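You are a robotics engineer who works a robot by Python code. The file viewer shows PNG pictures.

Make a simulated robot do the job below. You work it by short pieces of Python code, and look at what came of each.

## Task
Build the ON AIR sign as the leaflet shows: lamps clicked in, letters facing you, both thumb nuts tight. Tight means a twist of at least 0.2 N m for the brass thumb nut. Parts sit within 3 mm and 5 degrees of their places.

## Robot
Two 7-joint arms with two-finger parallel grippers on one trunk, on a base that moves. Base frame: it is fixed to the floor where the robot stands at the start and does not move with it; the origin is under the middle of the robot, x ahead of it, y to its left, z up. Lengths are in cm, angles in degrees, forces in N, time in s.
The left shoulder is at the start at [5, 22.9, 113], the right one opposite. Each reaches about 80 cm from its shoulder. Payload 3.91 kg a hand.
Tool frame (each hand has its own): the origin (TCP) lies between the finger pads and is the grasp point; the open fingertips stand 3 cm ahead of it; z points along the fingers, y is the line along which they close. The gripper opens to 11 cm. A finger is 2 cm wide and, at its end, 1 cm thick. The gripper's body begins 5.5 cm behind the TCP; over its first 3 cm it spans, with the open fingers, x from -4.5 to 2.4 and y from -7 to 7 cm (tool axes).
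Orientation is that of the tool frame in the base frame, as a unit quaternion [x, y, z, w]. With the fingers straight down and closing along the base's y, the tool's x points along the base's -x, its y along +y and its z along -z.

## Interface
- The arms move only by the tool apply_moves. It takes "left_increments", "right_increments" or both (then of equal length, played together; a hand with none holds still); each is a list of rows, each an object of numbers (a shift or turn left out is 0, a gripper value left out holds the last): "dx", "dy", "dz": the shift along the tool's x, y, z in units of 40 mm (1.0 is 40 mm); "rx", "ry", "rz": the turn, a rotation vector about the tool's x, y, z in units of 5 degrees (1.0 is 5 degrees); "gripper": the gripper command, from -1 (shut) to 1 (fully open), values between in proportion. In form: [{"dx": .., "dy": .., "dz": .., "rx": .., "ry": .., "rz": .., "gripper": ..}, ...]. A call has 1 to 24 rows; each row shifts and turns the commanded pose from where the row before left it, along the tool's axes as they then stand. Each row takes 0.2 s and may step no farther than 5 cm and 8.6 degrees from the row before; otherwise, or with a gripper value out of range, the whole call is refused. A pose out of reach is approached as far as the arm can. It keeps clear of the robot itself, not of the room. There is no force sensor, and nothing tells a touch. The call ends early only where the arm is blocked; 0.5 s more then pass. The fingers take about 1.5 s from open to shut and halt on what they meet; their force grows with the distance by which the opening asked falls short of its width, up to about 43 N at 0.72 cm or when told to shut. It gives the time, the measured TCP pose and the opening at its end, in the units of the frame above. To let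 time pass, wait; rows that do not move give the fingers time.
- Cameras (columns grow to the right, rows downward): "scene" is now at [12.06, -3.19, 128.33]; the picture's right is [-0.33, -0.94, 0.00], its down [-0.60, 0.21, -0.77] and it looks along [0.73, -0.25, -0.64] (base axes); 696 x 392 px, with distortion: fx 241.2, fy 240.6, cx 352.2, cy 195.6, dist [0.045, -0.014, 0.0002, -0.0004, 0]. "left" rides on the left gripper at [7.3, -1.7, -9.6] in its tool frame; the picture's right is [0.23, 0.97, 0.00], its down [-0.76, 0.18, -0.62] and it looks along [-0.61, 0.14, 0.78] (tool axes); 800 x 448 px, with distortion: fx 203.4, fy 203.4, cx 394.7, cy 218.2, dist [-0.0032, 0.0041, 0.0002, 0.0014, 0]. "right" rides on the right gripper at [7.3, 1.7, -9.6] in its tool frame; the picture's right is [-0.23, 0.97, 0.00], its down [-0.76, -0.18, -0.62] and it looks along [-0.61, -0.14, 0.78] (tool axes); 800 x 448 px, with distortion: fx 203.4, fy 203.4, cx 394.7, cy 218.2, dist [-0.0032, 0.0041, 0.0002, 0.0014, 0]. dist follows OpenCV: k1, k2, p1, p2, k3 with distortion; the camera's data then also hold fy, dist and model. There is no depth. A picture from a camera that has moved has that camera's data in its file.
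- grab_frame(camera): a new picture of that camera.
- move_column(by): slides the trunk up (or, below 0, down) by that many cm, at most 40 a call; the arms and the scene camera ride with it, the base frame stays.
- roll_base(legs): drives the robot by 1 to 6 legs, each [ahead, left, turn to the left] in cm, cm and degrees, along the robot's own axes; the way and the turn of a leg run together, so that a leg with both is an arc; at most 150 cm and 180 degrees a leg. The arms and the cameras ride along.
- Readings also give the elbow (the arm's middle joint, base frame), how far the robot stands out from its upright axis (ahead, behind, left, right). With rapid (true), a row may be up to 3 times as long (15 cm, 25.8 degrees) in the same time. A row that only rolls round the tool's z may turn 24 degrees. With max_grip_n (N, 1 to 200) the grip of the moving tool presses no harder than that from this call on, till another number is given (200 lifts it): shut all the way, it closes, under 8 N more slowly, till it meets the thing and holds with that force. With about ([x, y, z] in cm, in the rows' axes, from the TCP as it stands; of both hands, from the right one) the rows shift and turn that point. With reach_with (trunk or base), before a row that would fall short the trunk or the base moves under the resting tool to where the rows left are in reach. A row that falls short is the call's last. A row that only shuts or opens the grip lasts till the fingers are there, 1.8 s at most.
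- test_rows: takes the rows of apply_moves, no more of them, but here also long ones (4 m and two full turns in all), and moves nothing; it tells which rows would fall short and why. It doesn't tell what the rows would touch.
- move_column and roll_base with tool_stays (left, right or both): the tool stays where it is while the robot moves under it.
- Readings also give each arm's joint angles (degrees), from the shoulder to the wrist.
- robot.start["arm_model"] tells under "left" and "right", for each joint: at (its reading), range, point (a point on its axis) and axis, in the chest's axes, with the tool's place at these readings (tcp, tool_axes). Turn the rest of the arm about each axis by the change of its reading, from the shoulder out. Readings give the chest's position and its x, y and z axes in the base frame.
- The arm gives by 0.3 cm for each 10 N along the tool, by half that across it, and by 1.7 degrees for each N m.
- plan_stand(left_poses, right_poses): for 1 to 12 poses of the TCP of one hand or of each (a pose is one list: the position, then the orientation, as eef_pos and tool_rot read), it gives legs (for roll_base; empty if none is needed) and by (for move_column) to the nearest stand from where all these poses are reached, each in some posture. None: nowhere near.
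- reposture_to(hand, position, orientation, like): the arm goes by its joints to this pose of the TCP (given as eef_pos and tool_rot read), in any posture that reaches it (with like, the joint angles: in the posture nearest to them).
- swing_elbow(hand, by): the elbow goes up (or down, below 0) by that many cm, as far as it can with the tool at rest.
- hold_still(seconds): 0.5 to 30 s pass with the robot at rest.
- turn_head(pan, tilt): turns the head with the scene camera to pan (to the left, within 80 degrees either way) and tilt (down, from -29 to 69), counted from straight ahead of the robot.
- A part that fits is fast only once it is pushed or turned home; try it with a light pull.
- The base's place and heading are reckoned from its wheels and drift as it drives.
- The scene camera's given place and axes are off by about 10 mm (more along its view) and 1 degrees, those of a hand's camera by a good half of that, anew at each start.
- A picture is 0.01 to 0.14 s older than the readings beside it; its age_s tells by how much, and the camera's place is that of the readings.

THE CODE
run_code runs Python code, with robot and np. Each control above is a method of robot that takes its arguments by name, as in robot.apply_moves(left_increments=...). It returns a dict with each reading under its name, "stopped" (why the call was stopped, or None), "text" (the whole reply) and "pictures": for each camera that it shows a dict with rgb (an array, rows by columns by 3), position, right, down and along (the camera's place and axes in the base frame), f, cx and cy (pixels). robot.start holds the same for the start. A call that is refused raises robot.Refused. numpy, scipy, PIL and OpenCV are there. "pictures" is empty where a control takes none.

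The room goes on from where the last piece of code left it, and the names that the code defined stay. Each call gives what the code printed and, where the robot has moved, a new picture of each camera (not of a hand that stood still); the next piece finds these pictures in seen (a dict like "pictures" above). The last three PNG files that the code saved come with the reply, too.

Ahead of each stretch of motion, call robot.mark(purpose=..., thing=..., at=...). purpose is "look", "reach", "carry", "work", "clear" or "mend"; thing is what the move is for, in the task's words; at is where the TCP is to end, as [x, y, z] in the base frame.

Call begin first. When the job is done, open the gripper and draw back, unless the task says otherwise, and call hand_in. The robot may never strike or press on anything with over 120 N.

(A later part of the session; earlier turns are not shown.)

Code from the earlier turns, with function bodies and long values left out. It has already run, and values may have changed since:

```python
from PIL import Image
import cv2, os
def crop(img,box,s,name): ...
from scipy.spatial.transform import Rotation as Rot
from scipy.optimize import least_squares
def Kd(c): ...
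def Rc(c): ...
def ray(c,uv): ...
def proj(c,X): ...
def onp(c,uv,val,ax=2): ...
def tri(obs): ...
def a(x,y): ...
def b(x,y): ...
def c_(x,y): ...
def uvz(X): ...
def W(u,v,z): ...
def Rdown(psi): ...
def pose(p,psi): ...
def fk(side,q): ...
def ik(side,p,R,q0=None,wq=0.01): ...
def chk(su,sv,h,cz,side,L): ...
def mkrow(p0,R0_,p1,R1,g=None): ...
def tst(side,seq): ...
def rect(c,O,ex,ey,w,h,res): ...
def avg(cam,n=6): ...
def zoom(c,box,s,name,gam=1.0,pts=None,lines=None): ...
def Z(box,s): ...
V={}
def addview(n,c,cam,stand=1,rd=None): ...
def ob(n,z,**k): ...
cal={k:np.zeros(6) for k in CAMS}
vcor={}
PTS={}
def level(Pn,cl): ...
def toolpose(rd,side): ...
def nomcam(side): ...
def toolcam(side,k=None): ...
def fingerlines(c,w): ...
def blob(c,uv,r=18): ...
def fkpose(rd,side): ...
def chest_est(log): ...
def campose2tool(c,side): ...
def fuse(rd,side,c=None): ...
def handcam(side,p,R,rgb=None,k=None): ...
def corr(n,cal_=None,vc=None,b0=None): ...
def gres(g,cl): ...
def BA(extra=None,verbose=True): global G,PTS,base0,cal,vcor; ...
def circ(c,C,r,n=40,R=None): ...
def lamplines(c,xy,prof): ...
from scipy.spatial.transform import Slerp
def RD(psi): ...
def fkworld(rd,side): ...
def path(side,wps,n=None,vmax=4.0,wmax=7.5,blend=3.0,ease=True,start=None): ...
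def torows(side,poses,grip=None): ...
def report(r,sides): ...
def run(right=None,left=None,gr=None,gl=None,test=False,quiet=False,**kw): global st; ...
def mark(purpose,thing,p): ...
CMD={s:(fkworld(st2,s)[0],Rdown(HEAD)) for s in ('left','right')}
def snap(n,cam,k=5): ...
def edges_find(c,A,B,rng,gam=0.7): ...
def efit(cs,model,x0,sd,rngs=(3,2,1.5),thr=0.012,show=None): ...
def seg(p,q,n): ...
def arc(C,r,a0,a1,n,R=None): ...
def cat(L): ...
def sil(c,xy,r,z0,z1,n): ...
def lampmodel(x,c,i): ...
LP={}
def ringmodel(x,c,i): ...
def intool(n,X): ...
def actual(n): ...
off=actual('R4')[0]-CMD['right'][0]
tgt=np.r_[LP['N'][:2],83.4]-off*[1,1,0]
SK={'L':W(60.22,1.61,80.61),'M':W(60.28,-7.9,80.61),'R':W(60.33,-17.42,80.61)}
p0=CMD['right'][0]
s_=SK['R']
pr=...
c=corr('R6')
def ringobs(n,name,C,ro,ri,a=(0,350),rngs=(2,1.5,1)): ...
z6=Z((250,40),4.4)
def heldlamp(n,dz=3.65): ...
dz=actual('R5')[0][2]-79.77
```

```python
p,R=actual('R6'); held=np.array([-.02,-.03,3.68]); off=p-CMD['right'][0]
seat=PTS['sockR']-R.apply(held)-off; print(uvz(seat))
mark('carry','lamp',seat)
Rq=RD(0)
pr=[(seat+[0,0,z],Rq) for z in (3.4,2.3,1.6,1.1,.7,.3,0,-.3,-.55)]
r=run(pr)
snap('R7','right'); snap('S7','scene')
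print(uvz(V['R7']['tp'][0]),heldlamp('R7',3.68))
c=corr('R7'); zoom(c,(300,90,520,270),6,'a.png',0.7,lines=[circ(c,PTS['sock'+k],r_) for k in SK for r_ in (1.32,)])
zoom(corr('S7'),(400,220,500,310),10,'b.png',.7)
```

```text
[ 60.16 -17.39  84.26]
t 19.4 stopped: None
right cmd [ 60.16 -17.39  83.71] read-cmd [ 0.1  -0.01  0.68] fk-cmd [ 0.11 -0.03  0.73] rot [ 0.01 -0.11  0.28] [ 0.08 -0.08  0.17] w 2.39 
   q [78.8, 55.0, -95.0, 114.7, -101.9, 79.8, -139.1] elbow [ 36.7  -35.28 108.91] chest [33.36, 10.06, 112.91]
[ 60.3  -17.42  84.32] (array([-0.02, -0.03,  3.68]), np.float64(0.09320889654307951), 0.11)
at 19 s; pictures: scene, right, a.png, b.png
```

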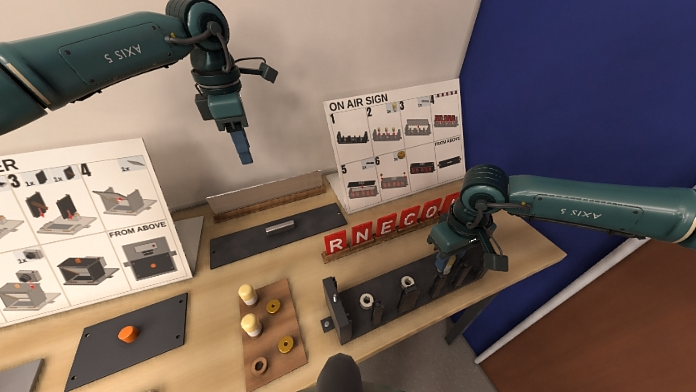

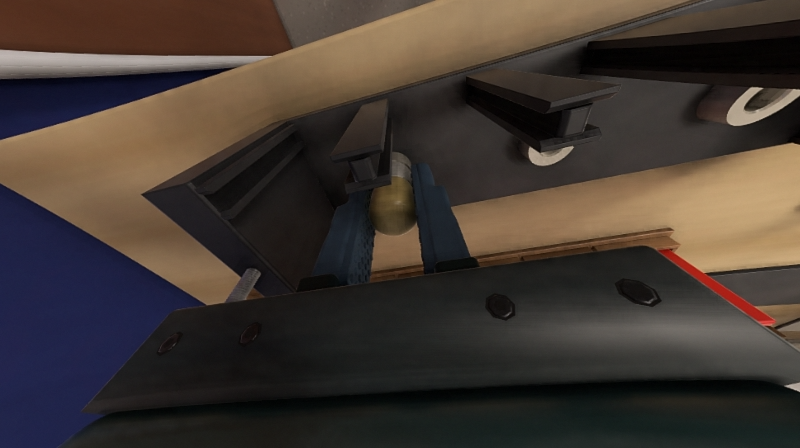

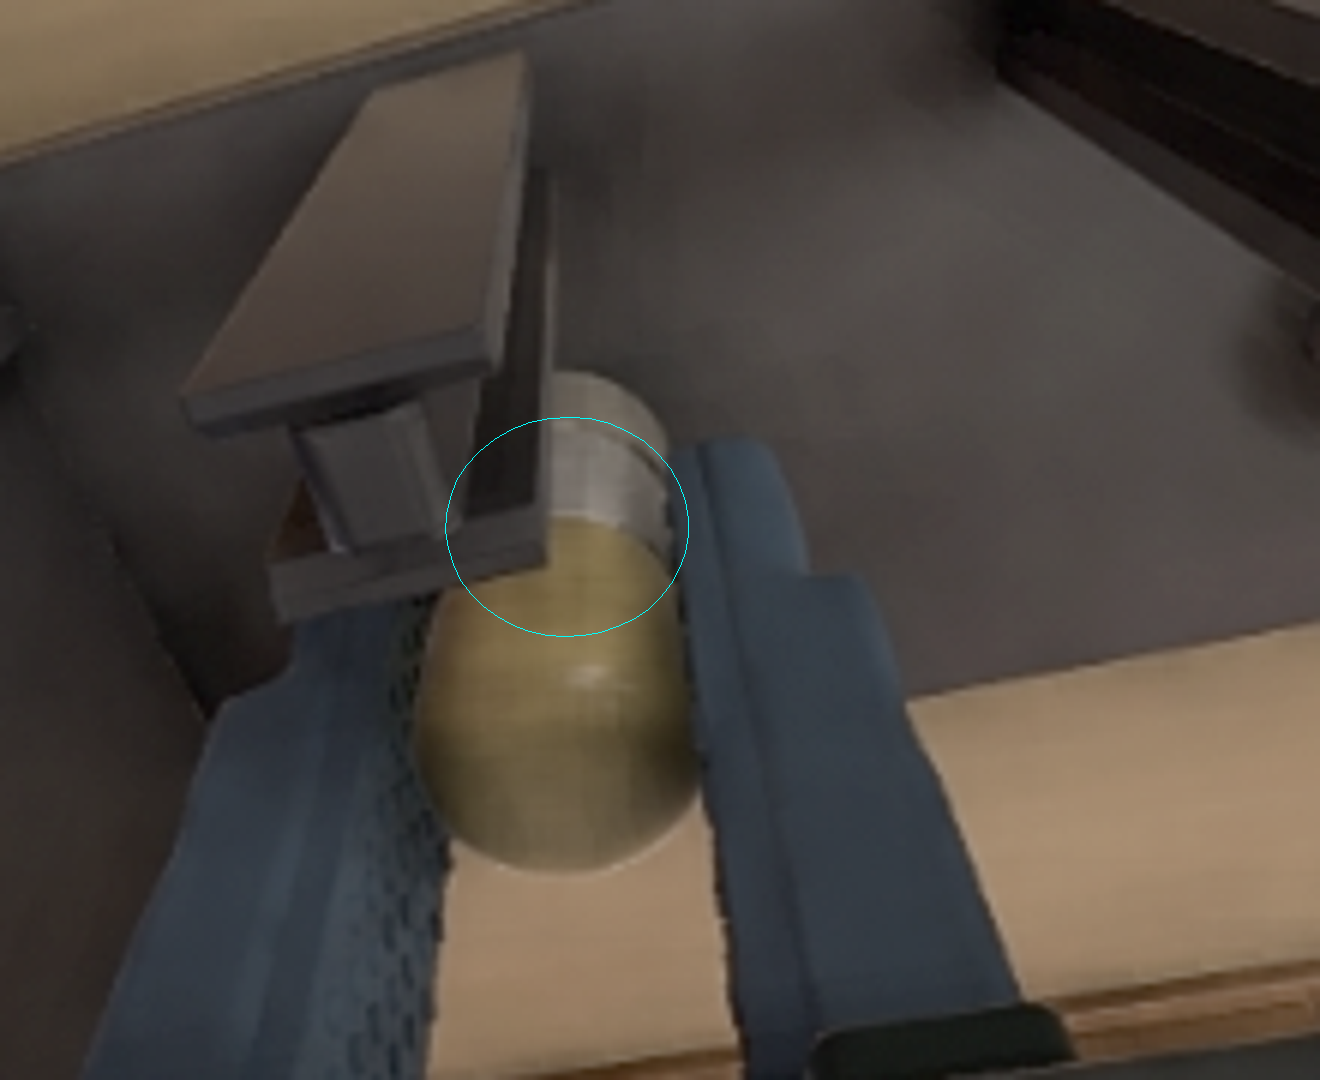

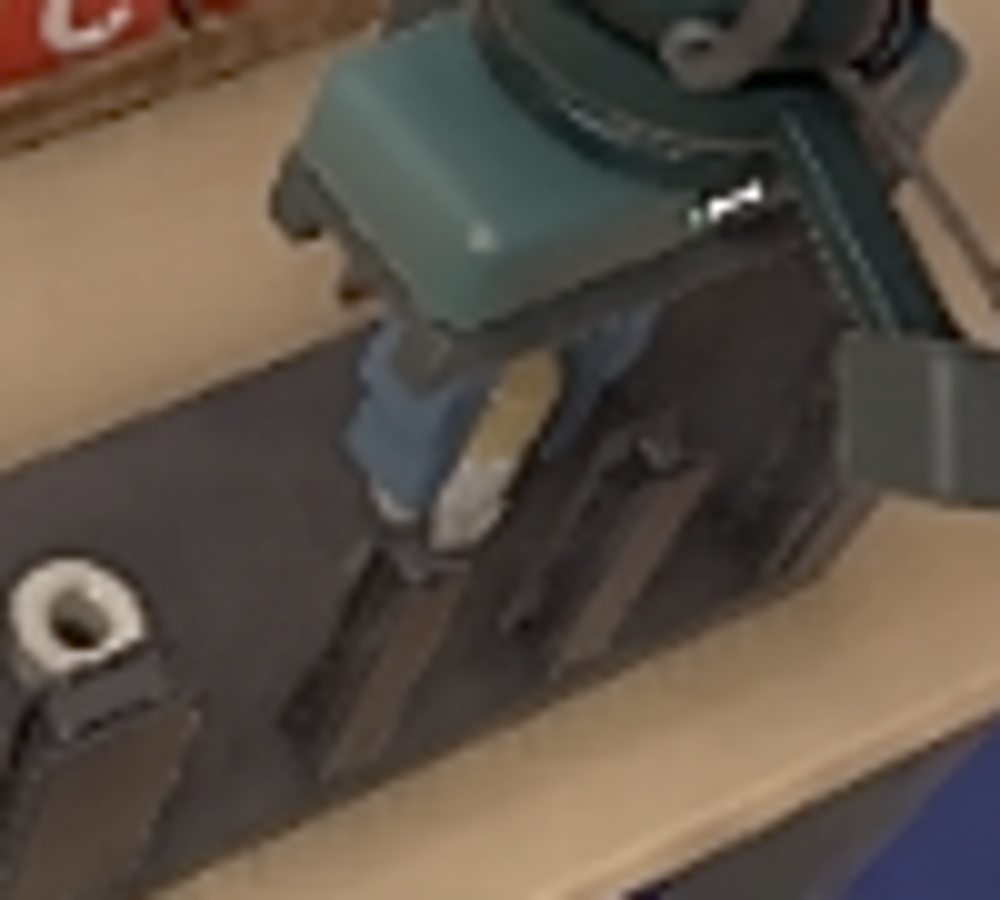

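```python
def relmove(c0,c1,side,X,win=15):
    """tool shift along base z from the image motion of map points X (patch tracking)"""
    g0=cv2.cvtColor(c0['rgb'],cv2.COLOR_RGB2GRAY); g1=cv2.cvtColor(c1['rgb'],cv2.COLOR_RGB2GRAY)
    g1=np.clip(g1*(g0.mean()/g1.mean()),0,255).astype(np.uint8)
    p0=proj(c0,X).astype(np.float32); p1,ok,err=cv2.calcOpticalFlowPyrLK(g0,g1,p0[:,None],None,winSize=(win,win),maxLevel=2)
    p1=p1[:,0]; ok=ok.ravel()>0
    def f(d):
        c=dict(c0); Q=Rot.from_rotvec(np.radians(d[3:])); c['position']=c0['position']+d[:3]
        for a_ in('right','down','along'): c[a_]=Q.apply(c0[a_])
        return np.r_[((proj(c,X)-p1)[ok]).ravel()/.15,d[3:]/.15,d[:2]/.1]
    s=least_squares(f,np.zeros(6),loss='cauchy'); return np.r_[uvz(s.x[:3]),s.x[3:]],np.round(p1-p0,1).tolist()
mark('work','lamp',seat+[0,0,.24])
r=run([(seat+[0,0,z],Rq) for z in (0,.24)])
snap('R8','right')
c=corr('R7')
X=[PTS['wROF'],PTS['sockM'],PTS['sockL'],onp(c,(331,157),84.8),onp(c,(381,148),84.8),onp(c,(619,88),84.8),onp(c,(541,152),84.8),onp(c,(673,232),79)]
print(relmove(c,V['R8']['c'],'right',np.array(X)),uvz(V['R8']['tp'][0]),heldlamp('R8',3.68))
```

```text
t 20.1 stopped: None
right cmd [ 60.16 -17.39  84.5 ] read-cmd [ 0.1  -0.01 -0.11] fk-cmd [0.03 0.02 0.03] rot [ 0.01 -0.11  0.28] [ 0.05 -0.1   0.16] w 2.39 
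   q [78.9, 55.1, -95.0, 115.0, -101.9, 79.9, -138.9] elbow [ 36.87 -35.17 108.7 ] chest [33.5, 9.94, 112.85]
(array([ 0.  ,  0.  , -0.  , -0.01,  0.01, -0.01]), [[-0.0, -0.10000000149011612], [0.0, -0.10000000149011612], [0.30000001192092896, -0.10000000149011612], [-0.20000000298023224, 0.0], [-0.0, -0.10000000149011612], [-0.0, -0.30000001192092896], [0.10000000149011612, -0.0], [0.10000000149011612, 0.0]]) [ 60.3  -17.42  84.32] (array([-0.01, -0.04,  3.68]), np.float64(0.1067242953007078), 0.06)
at 20 s; pictures: scene
```

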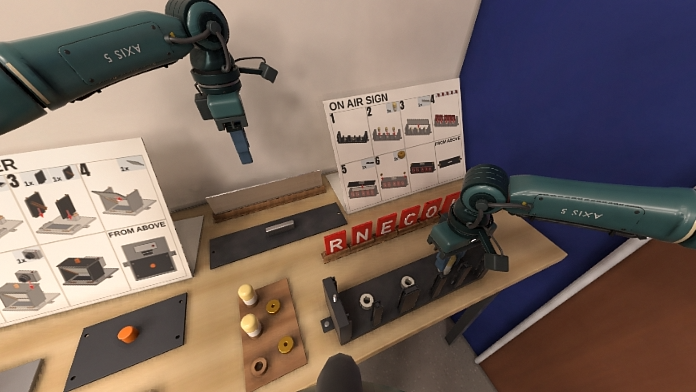

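```python
p0=seat.copy()
mark('clear','lamp',[*p0[:2],91])
r=run([(p0,Rq)],gr=4.3,quiet=True)
r=run([(p0,Rq)],gr=4.3) if r['right_width']<3.2 else r
print(r['right_width'],r['clock'],uvz(np.array(r['right_eef_pos'])))
tgt=np.r_[LP['M'][:2],83.4]-W(.11,-.03,0)
mark('reach','lamp',tgt)
pr=path('right',[([*p0[:2],90],RD(0)),(W(60.5,-12,93.5),RD(0)),(W(63,14,93.5),RD(0)),([*tgt[:2],91.5],RD(0)),([*tgt[:2],87],RD(0))],ease=True)
pr=pr[:-2]+path('right',[(tgt,RD(0))],start=pr[-3],n=4,ease=False)[:3]+[(tgt+[0,0,.3],RD(0)),(tgt,RD(0))]
print(np.array([uvz(p) for p,_ in pr]))
```

```text
4.33 20.9 [ 60.12 -17.18  84.21]
[[ 60.16 -17.39  85.94]
 [ 60.2  -16.83  89.58]
 [ 60.37 -14.15  92.09]
 [ 60.63 -10.68  93.37]
 [ 60.98  -6.97  93.5 ]
 [ 61.34  -3.26  93.5 ]
 [ 61.7    0.45  93.5 ]
 [ 62.05   4.16  93.5 ]
 [ 62.41   7.88  93.5 ]
 [ 62.77  11.59  93.49]
 [ 63.12  15.29  93.15]
 [ 63.46  18.91  92.35]
 [ 63.77  22.19  90.85]
 [ 63.78  22.29  88.99]
 [ 63.78  22.38  87.12]
 [ 63.79  22.48  85.26]
 [ 63.8   22.58  83.7 ]
 [ 63.8   22.58  83.4 ]]
at 21 s; pictures: scene, right
```

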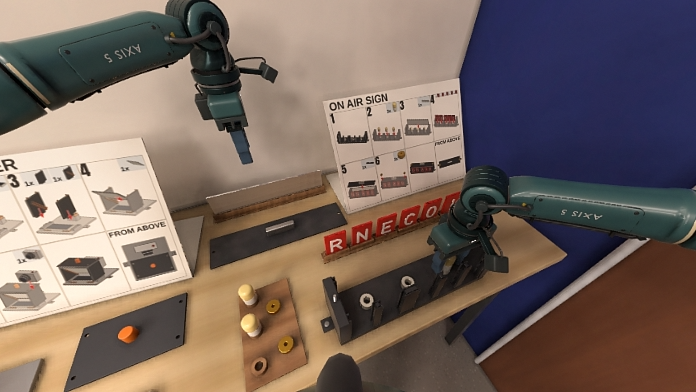

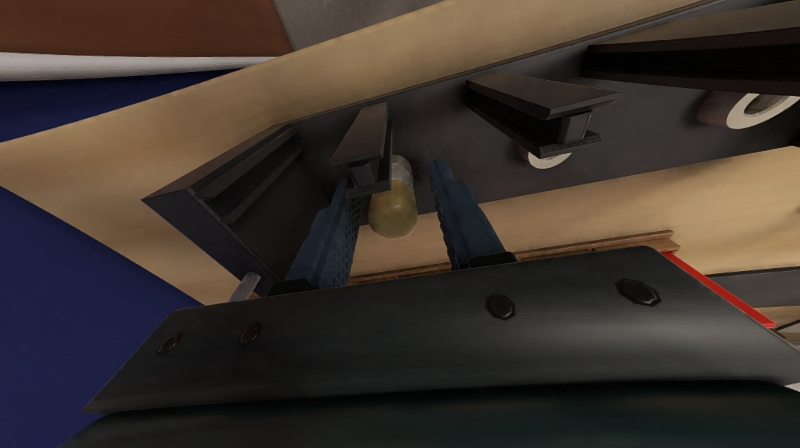

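```python
snap('R9','right')
print(relmove(corr('R7'),V['R9']['c'],'right',np.array(X))[0],uvz(V['R9']['tp'][0]-CMD['right'][0]))
mark('reach','lamp',tgt)
r=run(pr,gr=4.6)
snap('R10','right')
c=corr('R10')
x,inf=efit([c],lambda x,c,i:lampmodel(np.r_[x[:2],1.21,79.77,81.57],c,i),LP['M'][:2],[.3,.3]); print(intool('R10',[*x,79.77]),inf['mad'],uvz(V['R10']['tp'][0]-CMD['right'][0]))
```

```text
[-0.17  0.01 -0.13  0.17  0.01  0.13] [-0.02  0.09 -0.1 ]
t 24.8 stopped: None
right cmd [63.8  22.58 83.4 ] read-cmd [ 0.28  0.12 -0.01] fk-cmd [ 0.19  0.   -0.02] rot [-0.1  -0.13  0.28] [-0.08 -0.2   0.06] w 4.6 
   q [78.6, -15.2, -100.1, 84.6, -100.6, 82.1, -98.5] elbow [ 57.66  -6.38 106.95] chest [33.41, 10.07, 112.9]
[ 0.16 -0.09  3.57] 0.14 [ 0.29  0.01 -0.06]
at 25 s; pictures: scene, right
```

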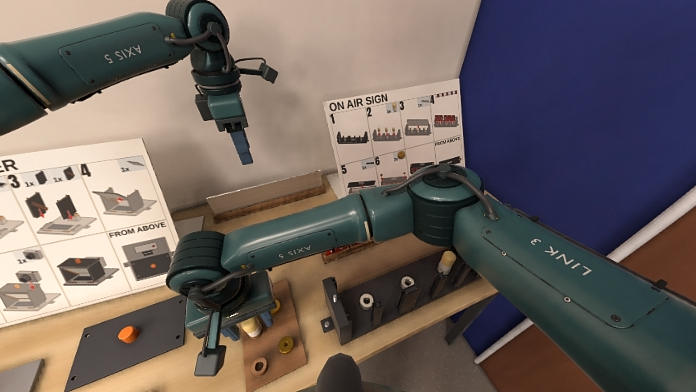

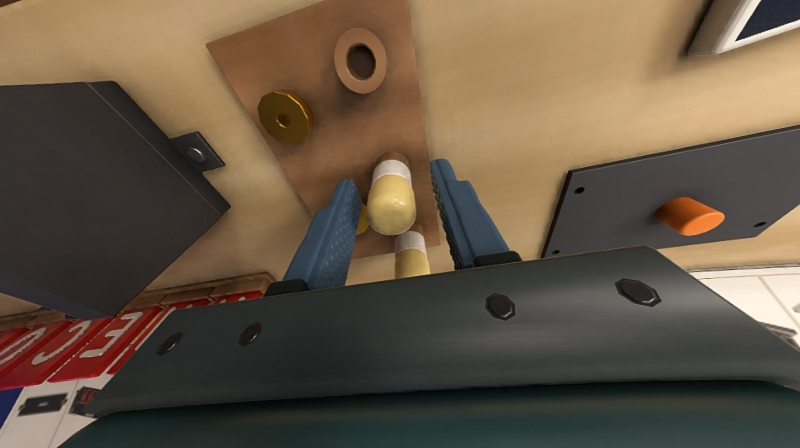

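```python
t2=tgt+RD(0).apply([.14,-.08,0])
r=run([(t2,RD(0)),(t2,RD(0))],gr=[4.0,0],quiet=True); print(r['right_width'])
snap('R11','right'); dz=V['R11']['tp'][0][2]-79.77; print(dz,heldlamp('R11',dz))
s_=PTS['sockM']; p0=t2
mark('carry','lamp',[*s_[:2],84.2])
pr=path('right',[([*p0[:2],87.5],RD(0)),(W(63,18,95.5),RD(0)),(W(60.8,4,95.5),RD(0)),([*s_[:2],93],RD(0)),([*s_[:2],88.5],RD(0))])
r=run(pr)
snap('R12','right')
for k in 'LM': print(k,ringobs('R12','sock'+k,PTS['sock'+k],1.32,.65))
c=corr('R12'); zoom(c,(200,40,600,300),3.9,'a.png',0.7,lines=[circ(c,PTS['sock'+k],r_) for k in SK for r_ in (1.32,.65)]+lamplines(c,PTS['sockR'],[(80.66,1.21),(82.5,1.2)]))
print(heldlamp('R12',dz))
```

```text
2.35
3.5601934041261103 (array([ 0.01, -0.01,  3.56]), np.float64(0.09401072564464293), 0.07)
t 29.2 stopped: None
right cmd [60.28 -7.88 88.5 ] read-cmd [0.05 0.   0.07] fk-cmd [-0.02 -0.08  0.1 ] rot [-0.1  -0.13  0.28] [ 0.02 -0.18  0.15] w 2.35 
   q [81.5, 42.6, -91.4, 121.0, -99.2, 87.0, -121.4] elbow [ 42.82 -32.43 109.68] chest [33.41, 10.08, 112.9]
L (array([60.15,  1.66, 80.64]), array([1.31, 0.62]), 0.12)
M (array([60.21, -7.85, 80.66]), array([1.31, 0.64]), 0.11)
(array([ 0.  , -0.02,  3.56]), np.float64(0.0789998855434638), 0.11)
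at 29 s; pictures: scene, right, a.png
```

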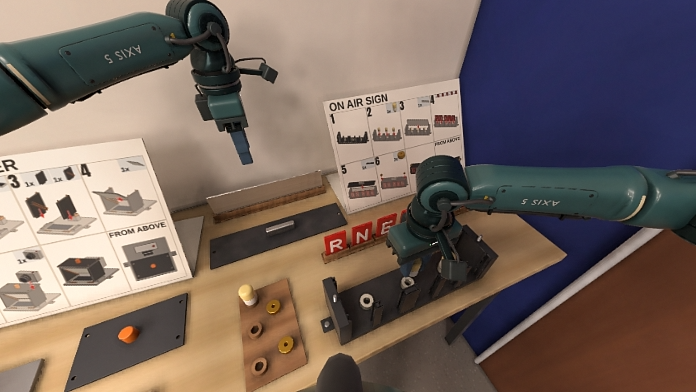

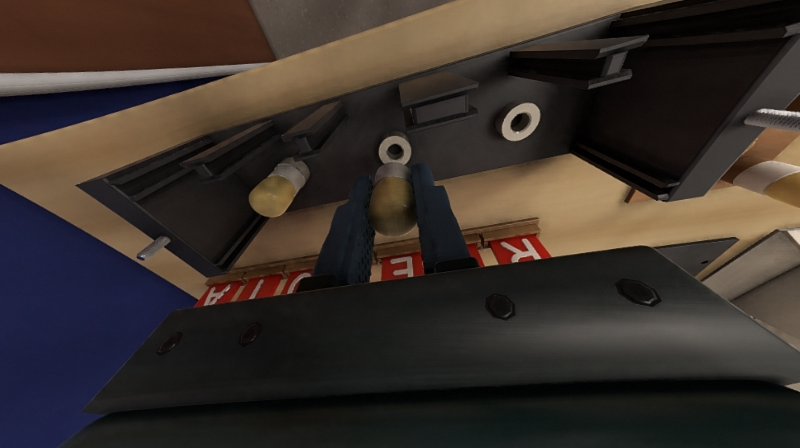

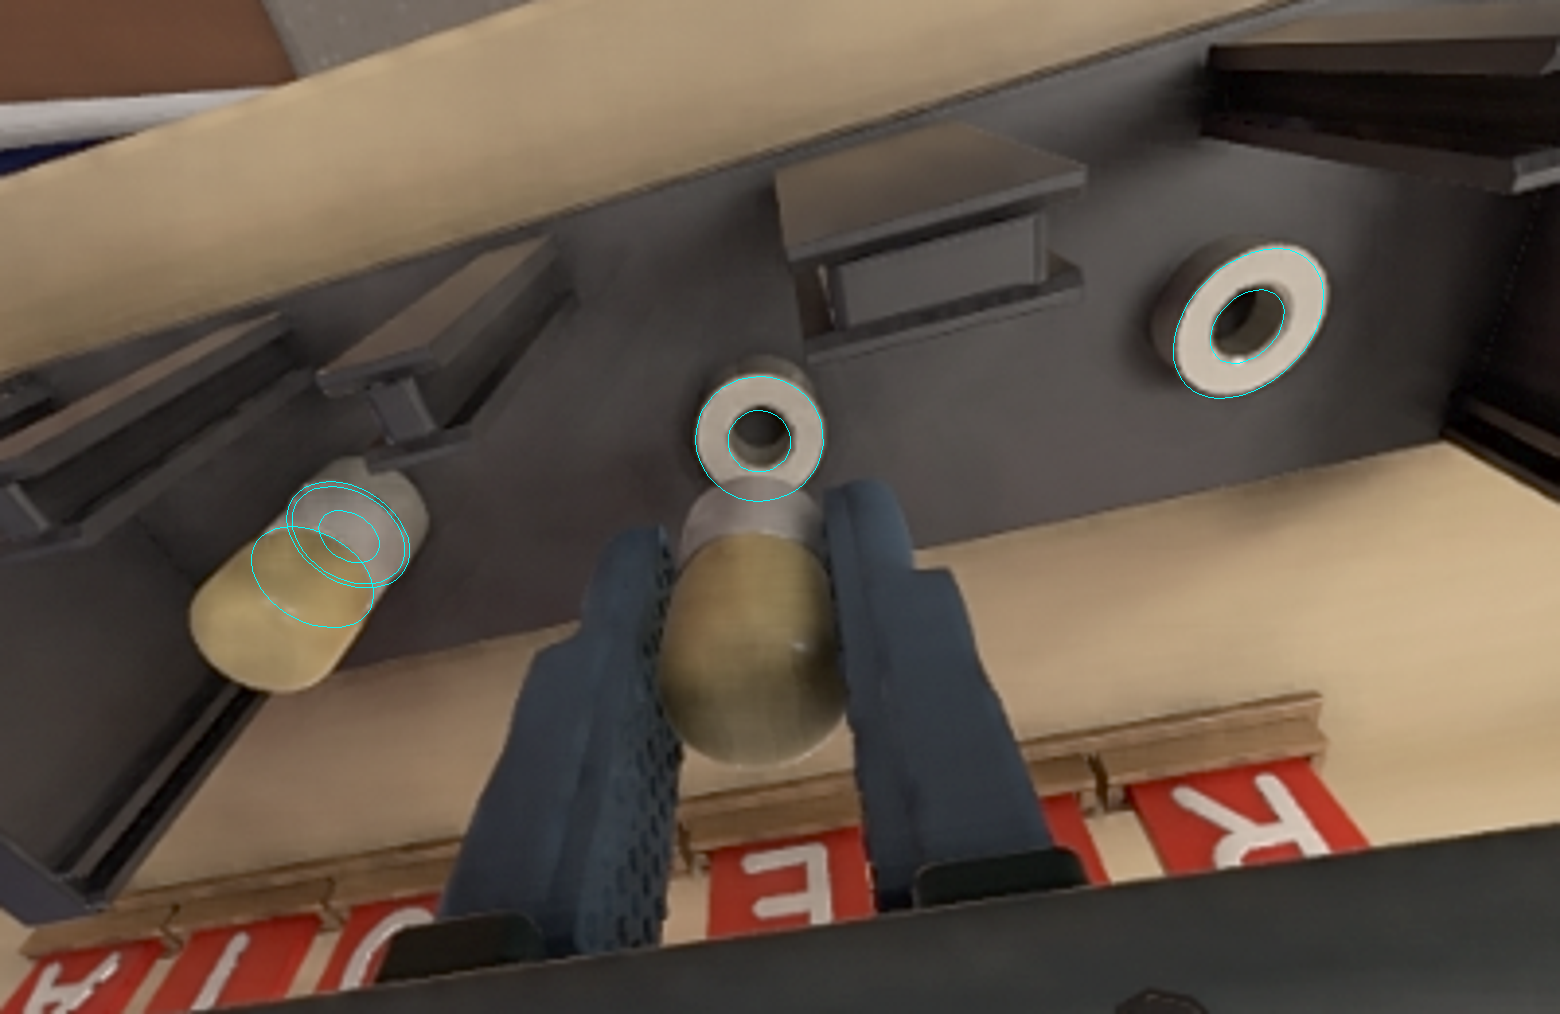

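```python
def locate(n,verbose=True):
    ks=[k for k in V[n]['obs'] if k in PTS]; Xs=np.array([PTS[k] for k in ks]); uv=np.array([V[n]['obs'][k] for k in ks])
    f=lambda w:np.r_[(proj(corr(n,vc={n:w}),Xs)-uv).ravel()/.3,w/np.array([.07]*3+[.08]*3)]
    s=least_squares(f,np.zeros(6),loss='soft_l1',f_scale=2); vcor[n]=s.x
    if verbose: print(n,'corr',uvz(s.x[:3]),s.x[3:],'res',dict(zip(ks,np.round(s.fun[:-6].reshape(-1,2)*.3,1).tolist())))
locate('R12')
def presslamp(n,k,held,names):
    p,R=actual(n); off=p-CMD['right'][0]; print('off',uvz(off),'socket in tool',intool(n,PTS['sock'+k]))
    seat=PTS['sock'+k]-R.apply(held)-off; seat[2]=80.65+held[2]; mark('carry','lamp',seat)
    r=run([(seat+[0,0,z],RD(0)) for z in (3.4,2.3,1.6,1.1,.7,.3,0,-.3,-.65)]); snap(names[0],'right')
    print('pressed',uvz(V[names[0]]['tp'][0]),'seat',uvz(seat),heldlamp(names[0],held[2]))
    return seat
seat=presslamp('R12','M',np.array([0,-.02,3.57]),['R13'])
c=corr('R13'); zoom(c,(300,90,520,270),6,'a.png',0.7)
```

```text
R12 corr [ 0.06 -0.04 -0.01] [-0.01 -0.01 -0.01] res {'sockL': [-0.1, 0.0], 'sockM': [0.0, 0.0]}
off [ 0.13 -0.1  -0.02] socket in tool [0.15 0.11 7.82]
t 31.3 stopped: None
right cmd [60.14 -7.76 83.57] read-cmd [ 0.16 -0.11  0.72] fk-cmd [ 0.08 -0.12  0.65] rot [-0.08 -0.35  0.17] [-0.05 -0.22  0.07] w 2.35 
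   q [76.8, 41.8, -94.6, 118.9, -105.4, 83.1, -121.6] elbow [ 43.05 -32.14 107.69] chest [33.31, 10.11, 113.01]
pressed [60.3  -7.87 84.23] seat [60.14 -7.76 84.22] (array([ 0.12, -0.04,  3.57]), np.float64(0.24243477478489758), 0.22)
at 31 s; pictures: scene, right, a.png
```

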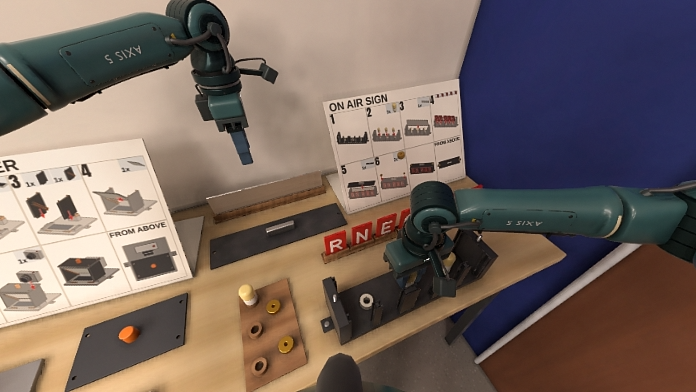

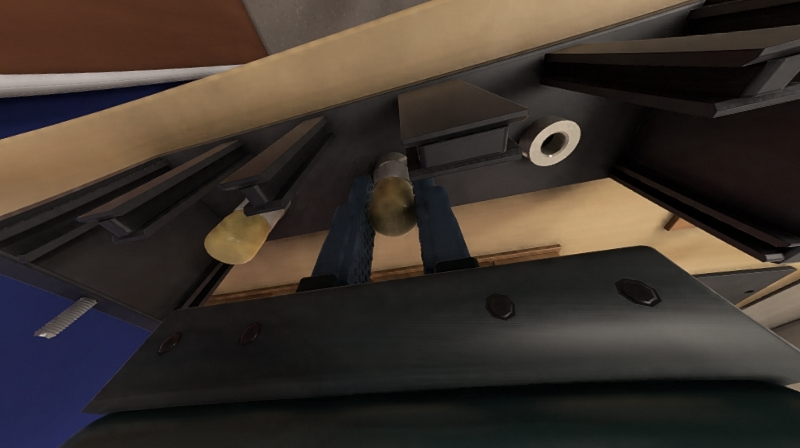

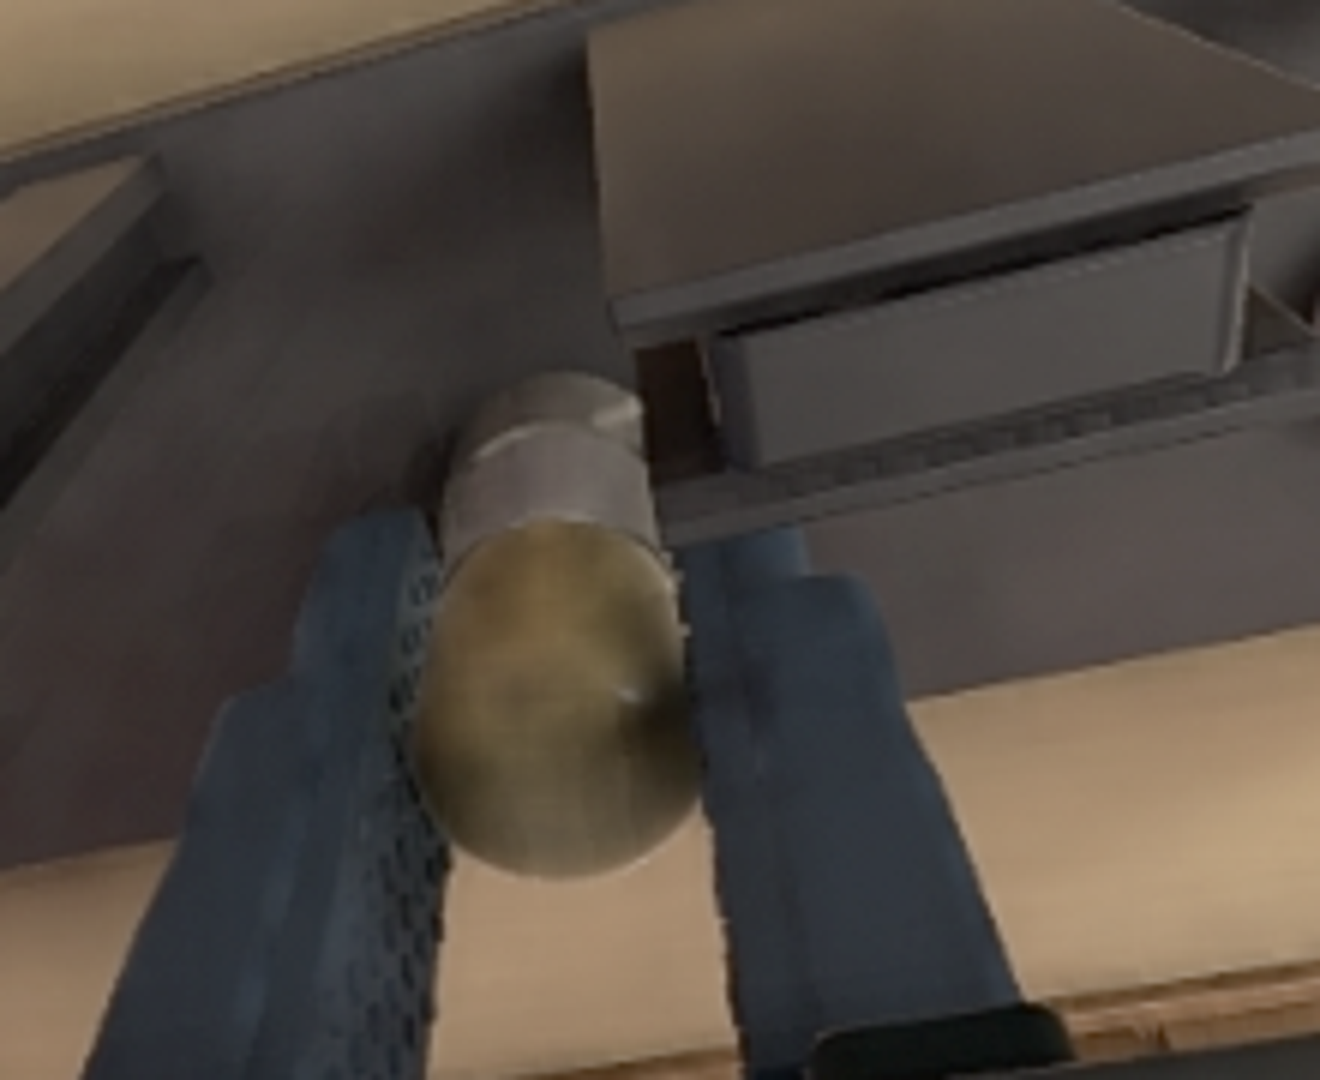

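```python
def feats(c,zs=(79.3,)):
    g=cv2.cvtColor(c['rgb'],cv2.COLOR_RGB2GRAY); m=np.zeros_like(g); m[10:235,10:790]=255; m[140:,280:530]=0
    return cv2.goodFeaturesToTrack(g,25,0.02,15,mask=m)[:,0]
def flow(c0,c1):
    p=feats(c0); g0=cv2.cvtColor(c0['rgb'],cv2.COLOR_RGB2GRAY); g1=cv2.cvtColor(c1['rgb'],cv2.COLOR_RGB2GRAY); g1=np.clip(g1*(g0.mean()/g1.mean()),0,255).astype(np.uint8)
    Xs=np.array([onp(c0,q,80.5) for q in p]); return relmove(c0,c1,'right',Xs)[0]
mark('work','lamp',seat+[0,0,.36])
r=run([(seat+[0,0,z],RD(0)) for z in (0,.36)])
snap('R14','right'); print(flow(corr('R13'),V['R14']['c']),uvz(V['R14']['tp'][0]))
d=np.abs(V['R14']['c']['rgb'].astype(int)-V['R13']['c']['rgb']).sum(2); Image.fromarray(np.clip(d*4,0,255).astype(np.uint8)).save('a.png')
```

```text
t 31.9 stopped: None
right cmd [60.14 -7.76 84.58] read-cmd [ 0.16 -0.11 -0.29] fk-cmd [-0.02 -0.11 -0.22] rot [-0.09 -0.24  0.06] [-0.09 -0.21  0.03] w 2.35 
   q [76.9, 41.9, -94.5, 119.2, -105.3, 83.3, -121.4] elbow [ 43.05 -32.14 107.69] chest [33.43, 9.91, 112.91]
[ 0.02  0.01  0.01 -0.01  0.07 -0.01] [60.3  -7.87 84.23]
at 32 s; pictures: scene, a.png
```

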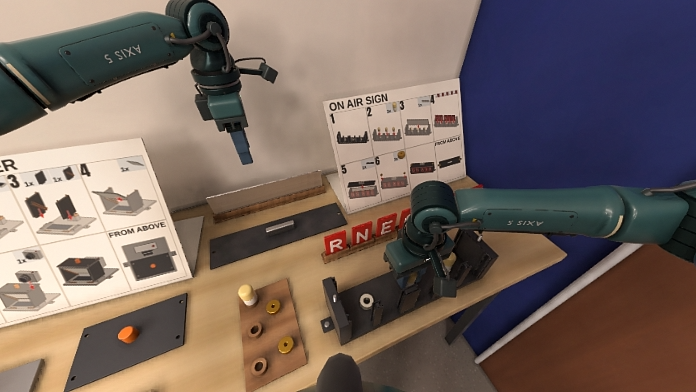

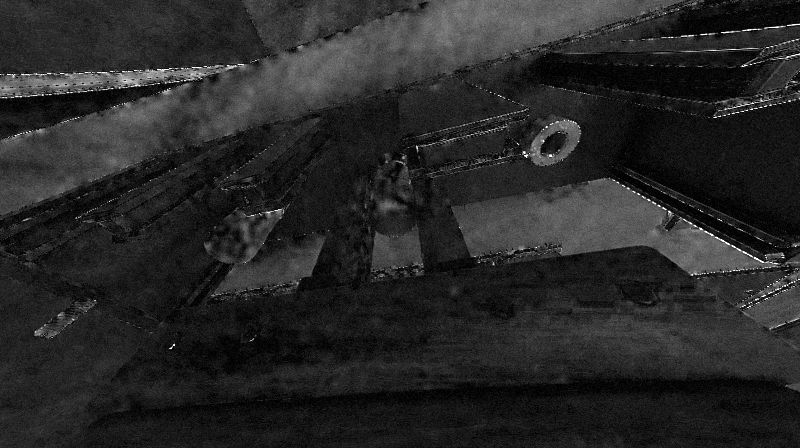

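```python
def viapath(side,wps,final,slow=(1.9,.35)):
    """travel through wps, then finish straight down onto final with slowing steps"""
    pr=path(side,wps+[(final[0]+np.array([0,0,slow[0]]),final[1])],ease=False)
    first=(CMD[side][0]*.55+pr[0][0]*.45,Slerp([0,1],Rot.concatenate([CMD[side][1],pr[0][1]]))(.45))
    return [first]+pr+[(final[0]+np.array([0,0,z]),final[1]) for z in slow[1:]]+[final]
p0=seat.copy()
mark('clear','lamp',[*p0[:2],91])
r=run([(p0,RD(0))],gr=4.3,quiet=True); print(r['right_width'])
tgt=np.r_[LP['F'][:2],83.4]-W(.24,0.02,0)
pr=viapath('right',[([*p0[:2],90.5],RD(0)),(W(61.5,-3,93.5),RD(0)),(W(68,14,93.5),RD(0)),([*tgt[:2],92],RD(0))],(tgt,RD(0)))
run(pr,gr=4.6,test=True)
mark('reach','lamp',tgt)
r=run(pr,gr=4.6)
snap('R15','right'); c=corr('R15')
x,inf=efit([c],lambda x,c,i:lampmodel(np.r_[x[:2],1.21,79.77,81.57],c,i),LP['F'][:2],[.3,.3]); e=intool('R15',[*x,79.77]); print(e,inf['mad'],uvz(V['R15']['tp'][0]-CMD['right'][0]))
```

```text
4.36
15 rows every row is in reach
t 36.1 stopped: None
right cmd [69.62 22.52 83.4 ] read-cmd [ 0.19  0.16 -0.04] fk-cmd [ 0.12  0.12 -0.26] rot [0.1  0.13 0.17] [0.18 0.23 0.09] w 4.57 
   q [77.4, -18.7, -97.9, 69.1, -99.6, 82.2, -110.8] elbow [ 57.4   -4.4  106.72] chest [33.41, 9.97, 113.19]
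[-0.03 -0.05  3.57] 0.17 [ 0.24  0.09 -0.06]
at 36 s; pictures: scene, right
```

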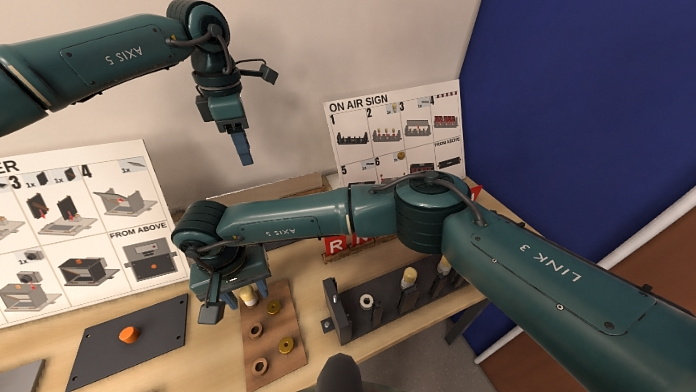

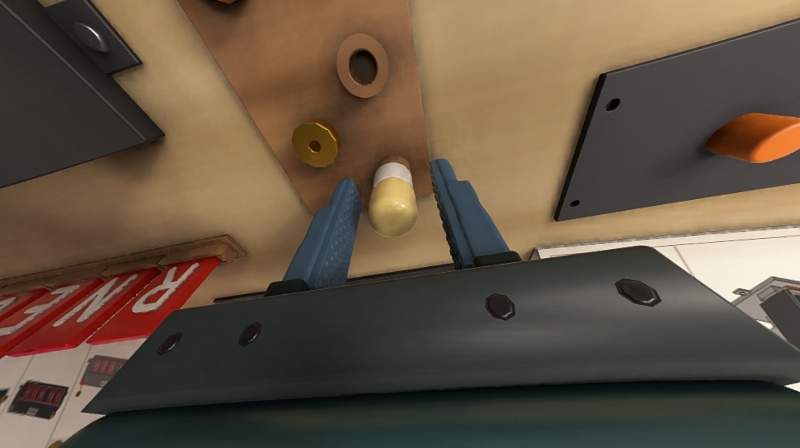

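```python
r=run([(tgt,RD(0))],gr=0,quiet=True); print(r['right_width'])
snap('R16','right'); dz=V['R16']['tp'][0][2]-79.77; print(dz,heldlamp('R16',dz))
s_=PTS['sockL']; p0=tgt
mark('carry','lamp',[*s_[:2],84.2])
pr=path('right',[([*p0[:2],87.5],RD(0)),(W(67.5,18.5,95.5),RD(0)),([*s_[:2],95.8],RD(0)),([*s_[:2],88.5],RD(0))])
print(np.array([uvz(p) for p,_ in pr]))
r=run(pr)
snap('R17','right')
print(ringobs('R17','sockL',PTS['sockL'],1.32,.65))
c=corr('R17'); zoom(c,(200,0,700,300),3.1,'a.png',0.7,lines=[circ(c,PTS['sock'+k],r_) for k in SK for r_ in (1.32,.65)]+lamplines(c,PTS['sockM'],[(80.66,1.21),(82.5,1.2)]))
print(heldlamp('R17',dz))
```

```text
2.35
3.5671732230538424 (array([-0.04, -0.02,  3.57]), np.float64(0.09424889524405934), 0.13)
[[69.62 22.52 85.16]
 [69.23 21.78 88.95]
 [68.33 20.07 92.36]
 [67.16 17.67 95.12]
 [65.62 14.14 95.58]
 [64.06 10.54 95.64]
 [62.51  6.94 95.71]
 [60.96  3.35 95.64]
 [60.21  1.61 92.62]
 [60.21  1.61 89.68]
 [60.21  1.61 88.5 ]]
t 40.5 stopped: None
right cmd [60.21  1.61 88.5 ] read-cmd [ 0.14  0.09 -0.02] fk-cmd [ 0.04  0.11 -0.16] rot [0.1  0.13 0.17] [0.23 0.19 0.26] w 2.35 
   q [81.3, 25.4, -92.6, 118.8, -99.7, 88.1, -106.5] elbow [ 49.94 -26.36 108.78] chest [33.41, 9.97, 113.19]
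(array([60.19,  1.58, 80.64]), array([1.31, 0.63]), 0.13)
(array([-0.04, -0.02,  3.57]), np.float64(0.12096261672766362), 0.17)
at 40 s; pictures: scene, right, a.png
```

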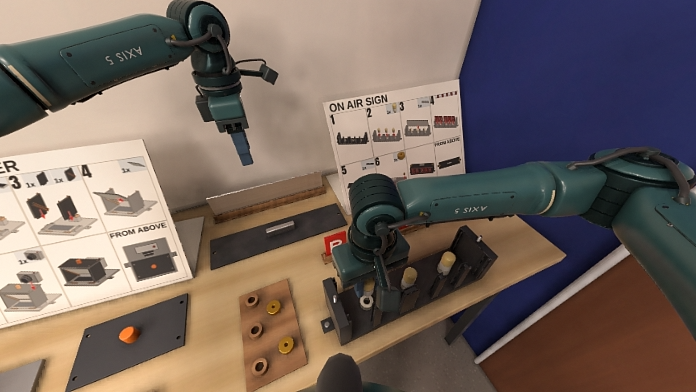

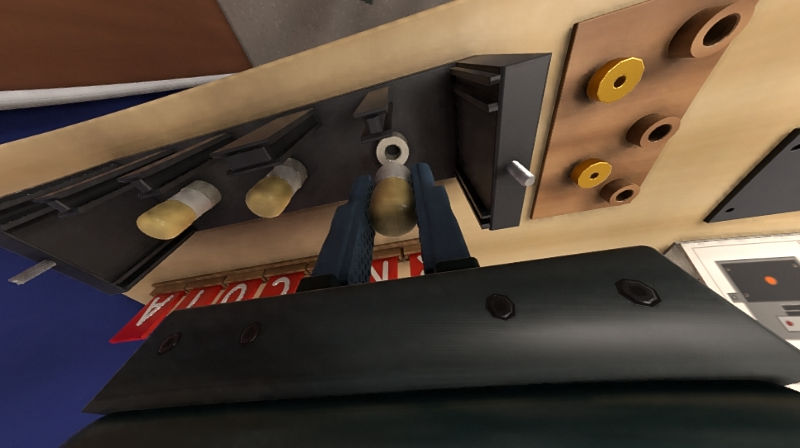

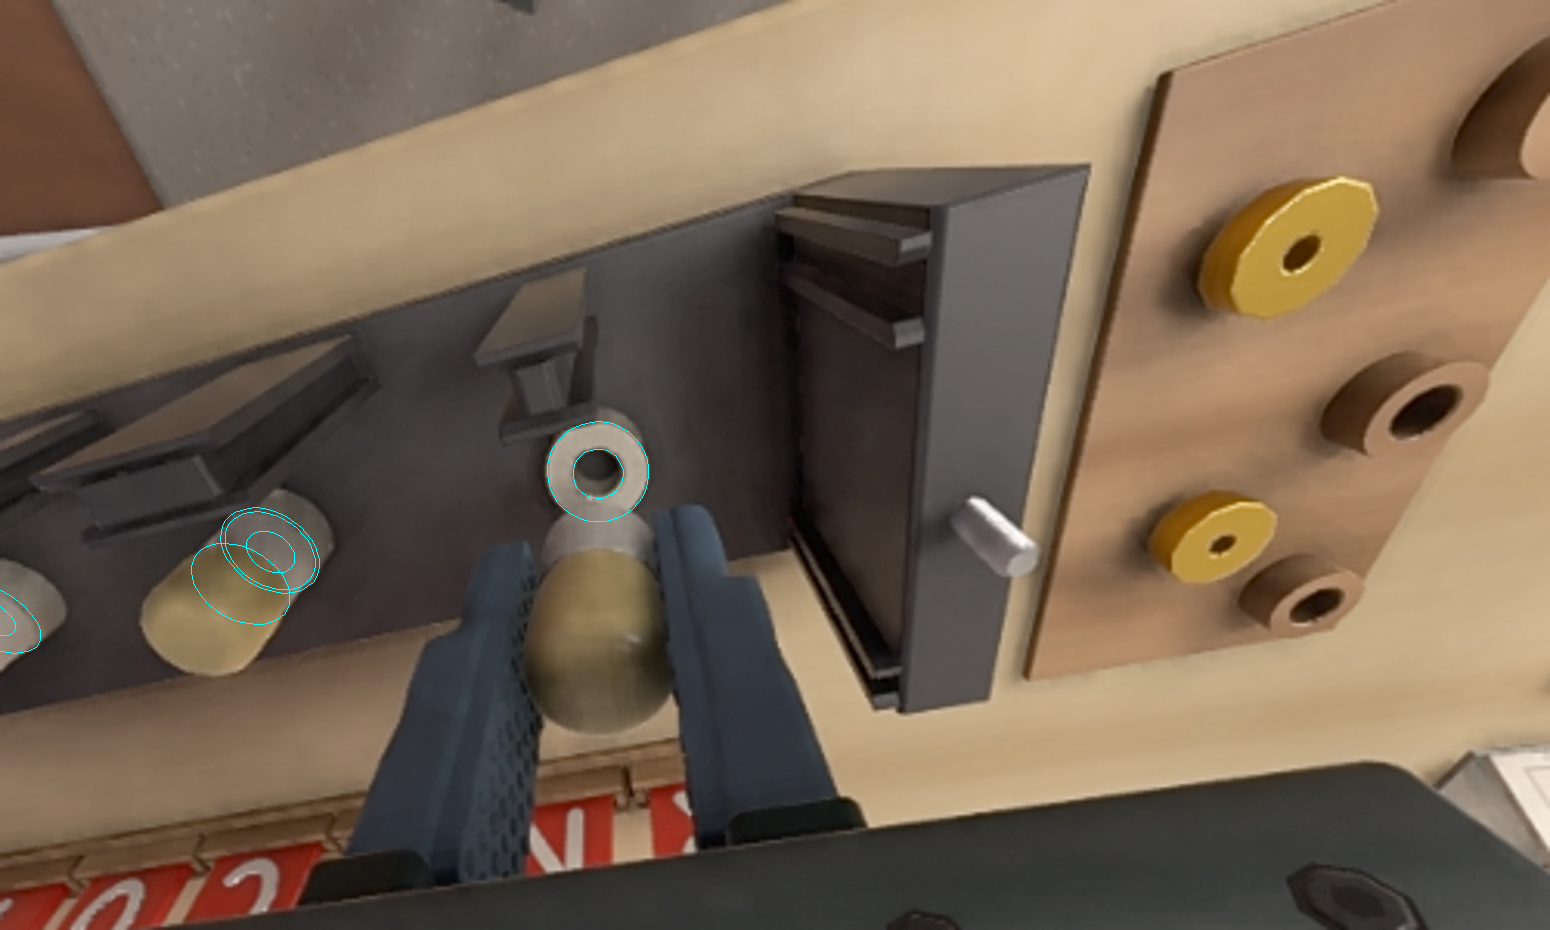

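```python
z17=Z((200,0),3.1)
ob('R17',z17,nutN=(1302,254),nutF=(1222,544),wLOF=(1091,164),wLOB=(989,699),studL=(1022,560),matFR=(1170,72),matBR=(1033,679))
locate('R17')
seat=presslamp('R17','L',np.array([-.04,-.02,3.57]),['R18'])
```

```text
R17 corr [ 0.04 -0.02  0.01] [0.17 0.05 0.02] res {'sockL': [0.2, -0.1], 'nutN': [0.0, -1.5], 'nutF': [0.1, -0.2], 'wLOF': [-0.1, 0.2], 'wLOB': [0.1, 0.3], 'studL': [-0.2, -0.0], 'matFR': [0.6, 0.2], 'matBR': [-1.1, 0.2]}
off [ 0.23  0.03 -0.09] socket in tool [ 0.2  -0.07  7.77]
t 42.5 stopped: None
right cmd [59.96  1.58 83.57] read-cmd [0.27 0.13 0.62] fk-cmd [ 0.19 -0.01  0.47] rot [0.11 0.01 0.28] [0.17 0.01 0.16] w 2.35 
   q [77.1, 25.4, -96.6, 117.0, -105.9, 84.5, -107.1] elbow [ 49.85 -26.49 106.32] chest [33.34, 10.2, 113.26]
pressed [60.24  1.61 84.2 ] seat [59.96  1.58 84.22] (array([ 0.13, -0.07,  3.57]), np.float64(0.17372058192008152), 0.28)
at 43 s; pictures: scene, right
```

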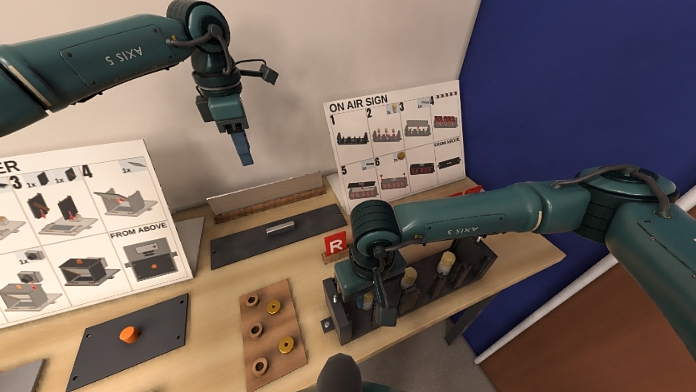

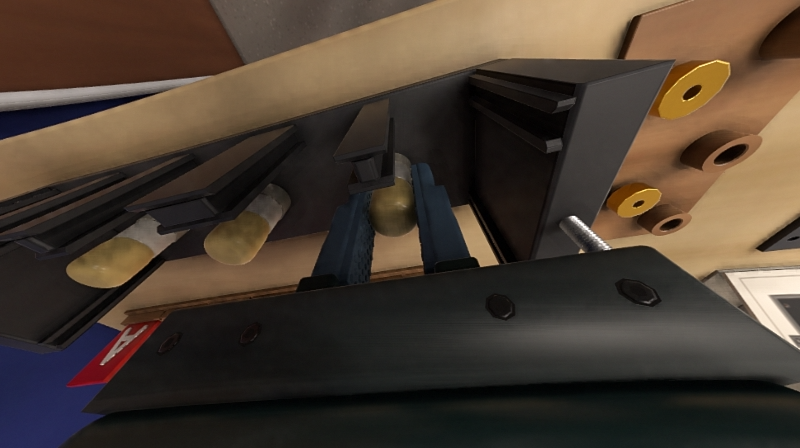

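```python
mark('work','lamp',seat+[0,0,.38])
r=run([(seat+[0,0,z],RD(0)) for z in (0,.38)])
snap('R19','right'); print(flow(corr('R18'),V['R19']['c']),uvz(V['R19']['tp'][0]))
zoom(corr('R18'),(420,30,720,280),5,'a.png',0.55)
zoom(corr('R17'),(440,30,580,240),7,'b.png',0.55)
zoom(corr('R12'),(540,0,800,230),6,'c.png',0.5)
```

```text
t 43.4 stopped: None
right cmd [59.96  1.58 84.6 ] read-cmd [0.1  0.06 0.05] fk-cmd [ 0.13  0.04 -0.12] rot [0.21 0.14 0.17] [0.21 0.14 0.1 ] w 2.35 
   q [77.5, 25.4, -96.2, 117.3, -105.2, 84.9, -106.9] elbow [ 49.79 -26.27 106.74] chest [33.39, 10.15, 113.22]
[ 0.03  0.02  0.58 -0.45  0.28  0.11] [60.14  1.61 84.64]
at 43 s; pictures: scene, right, a.png, b.png, c.png
```

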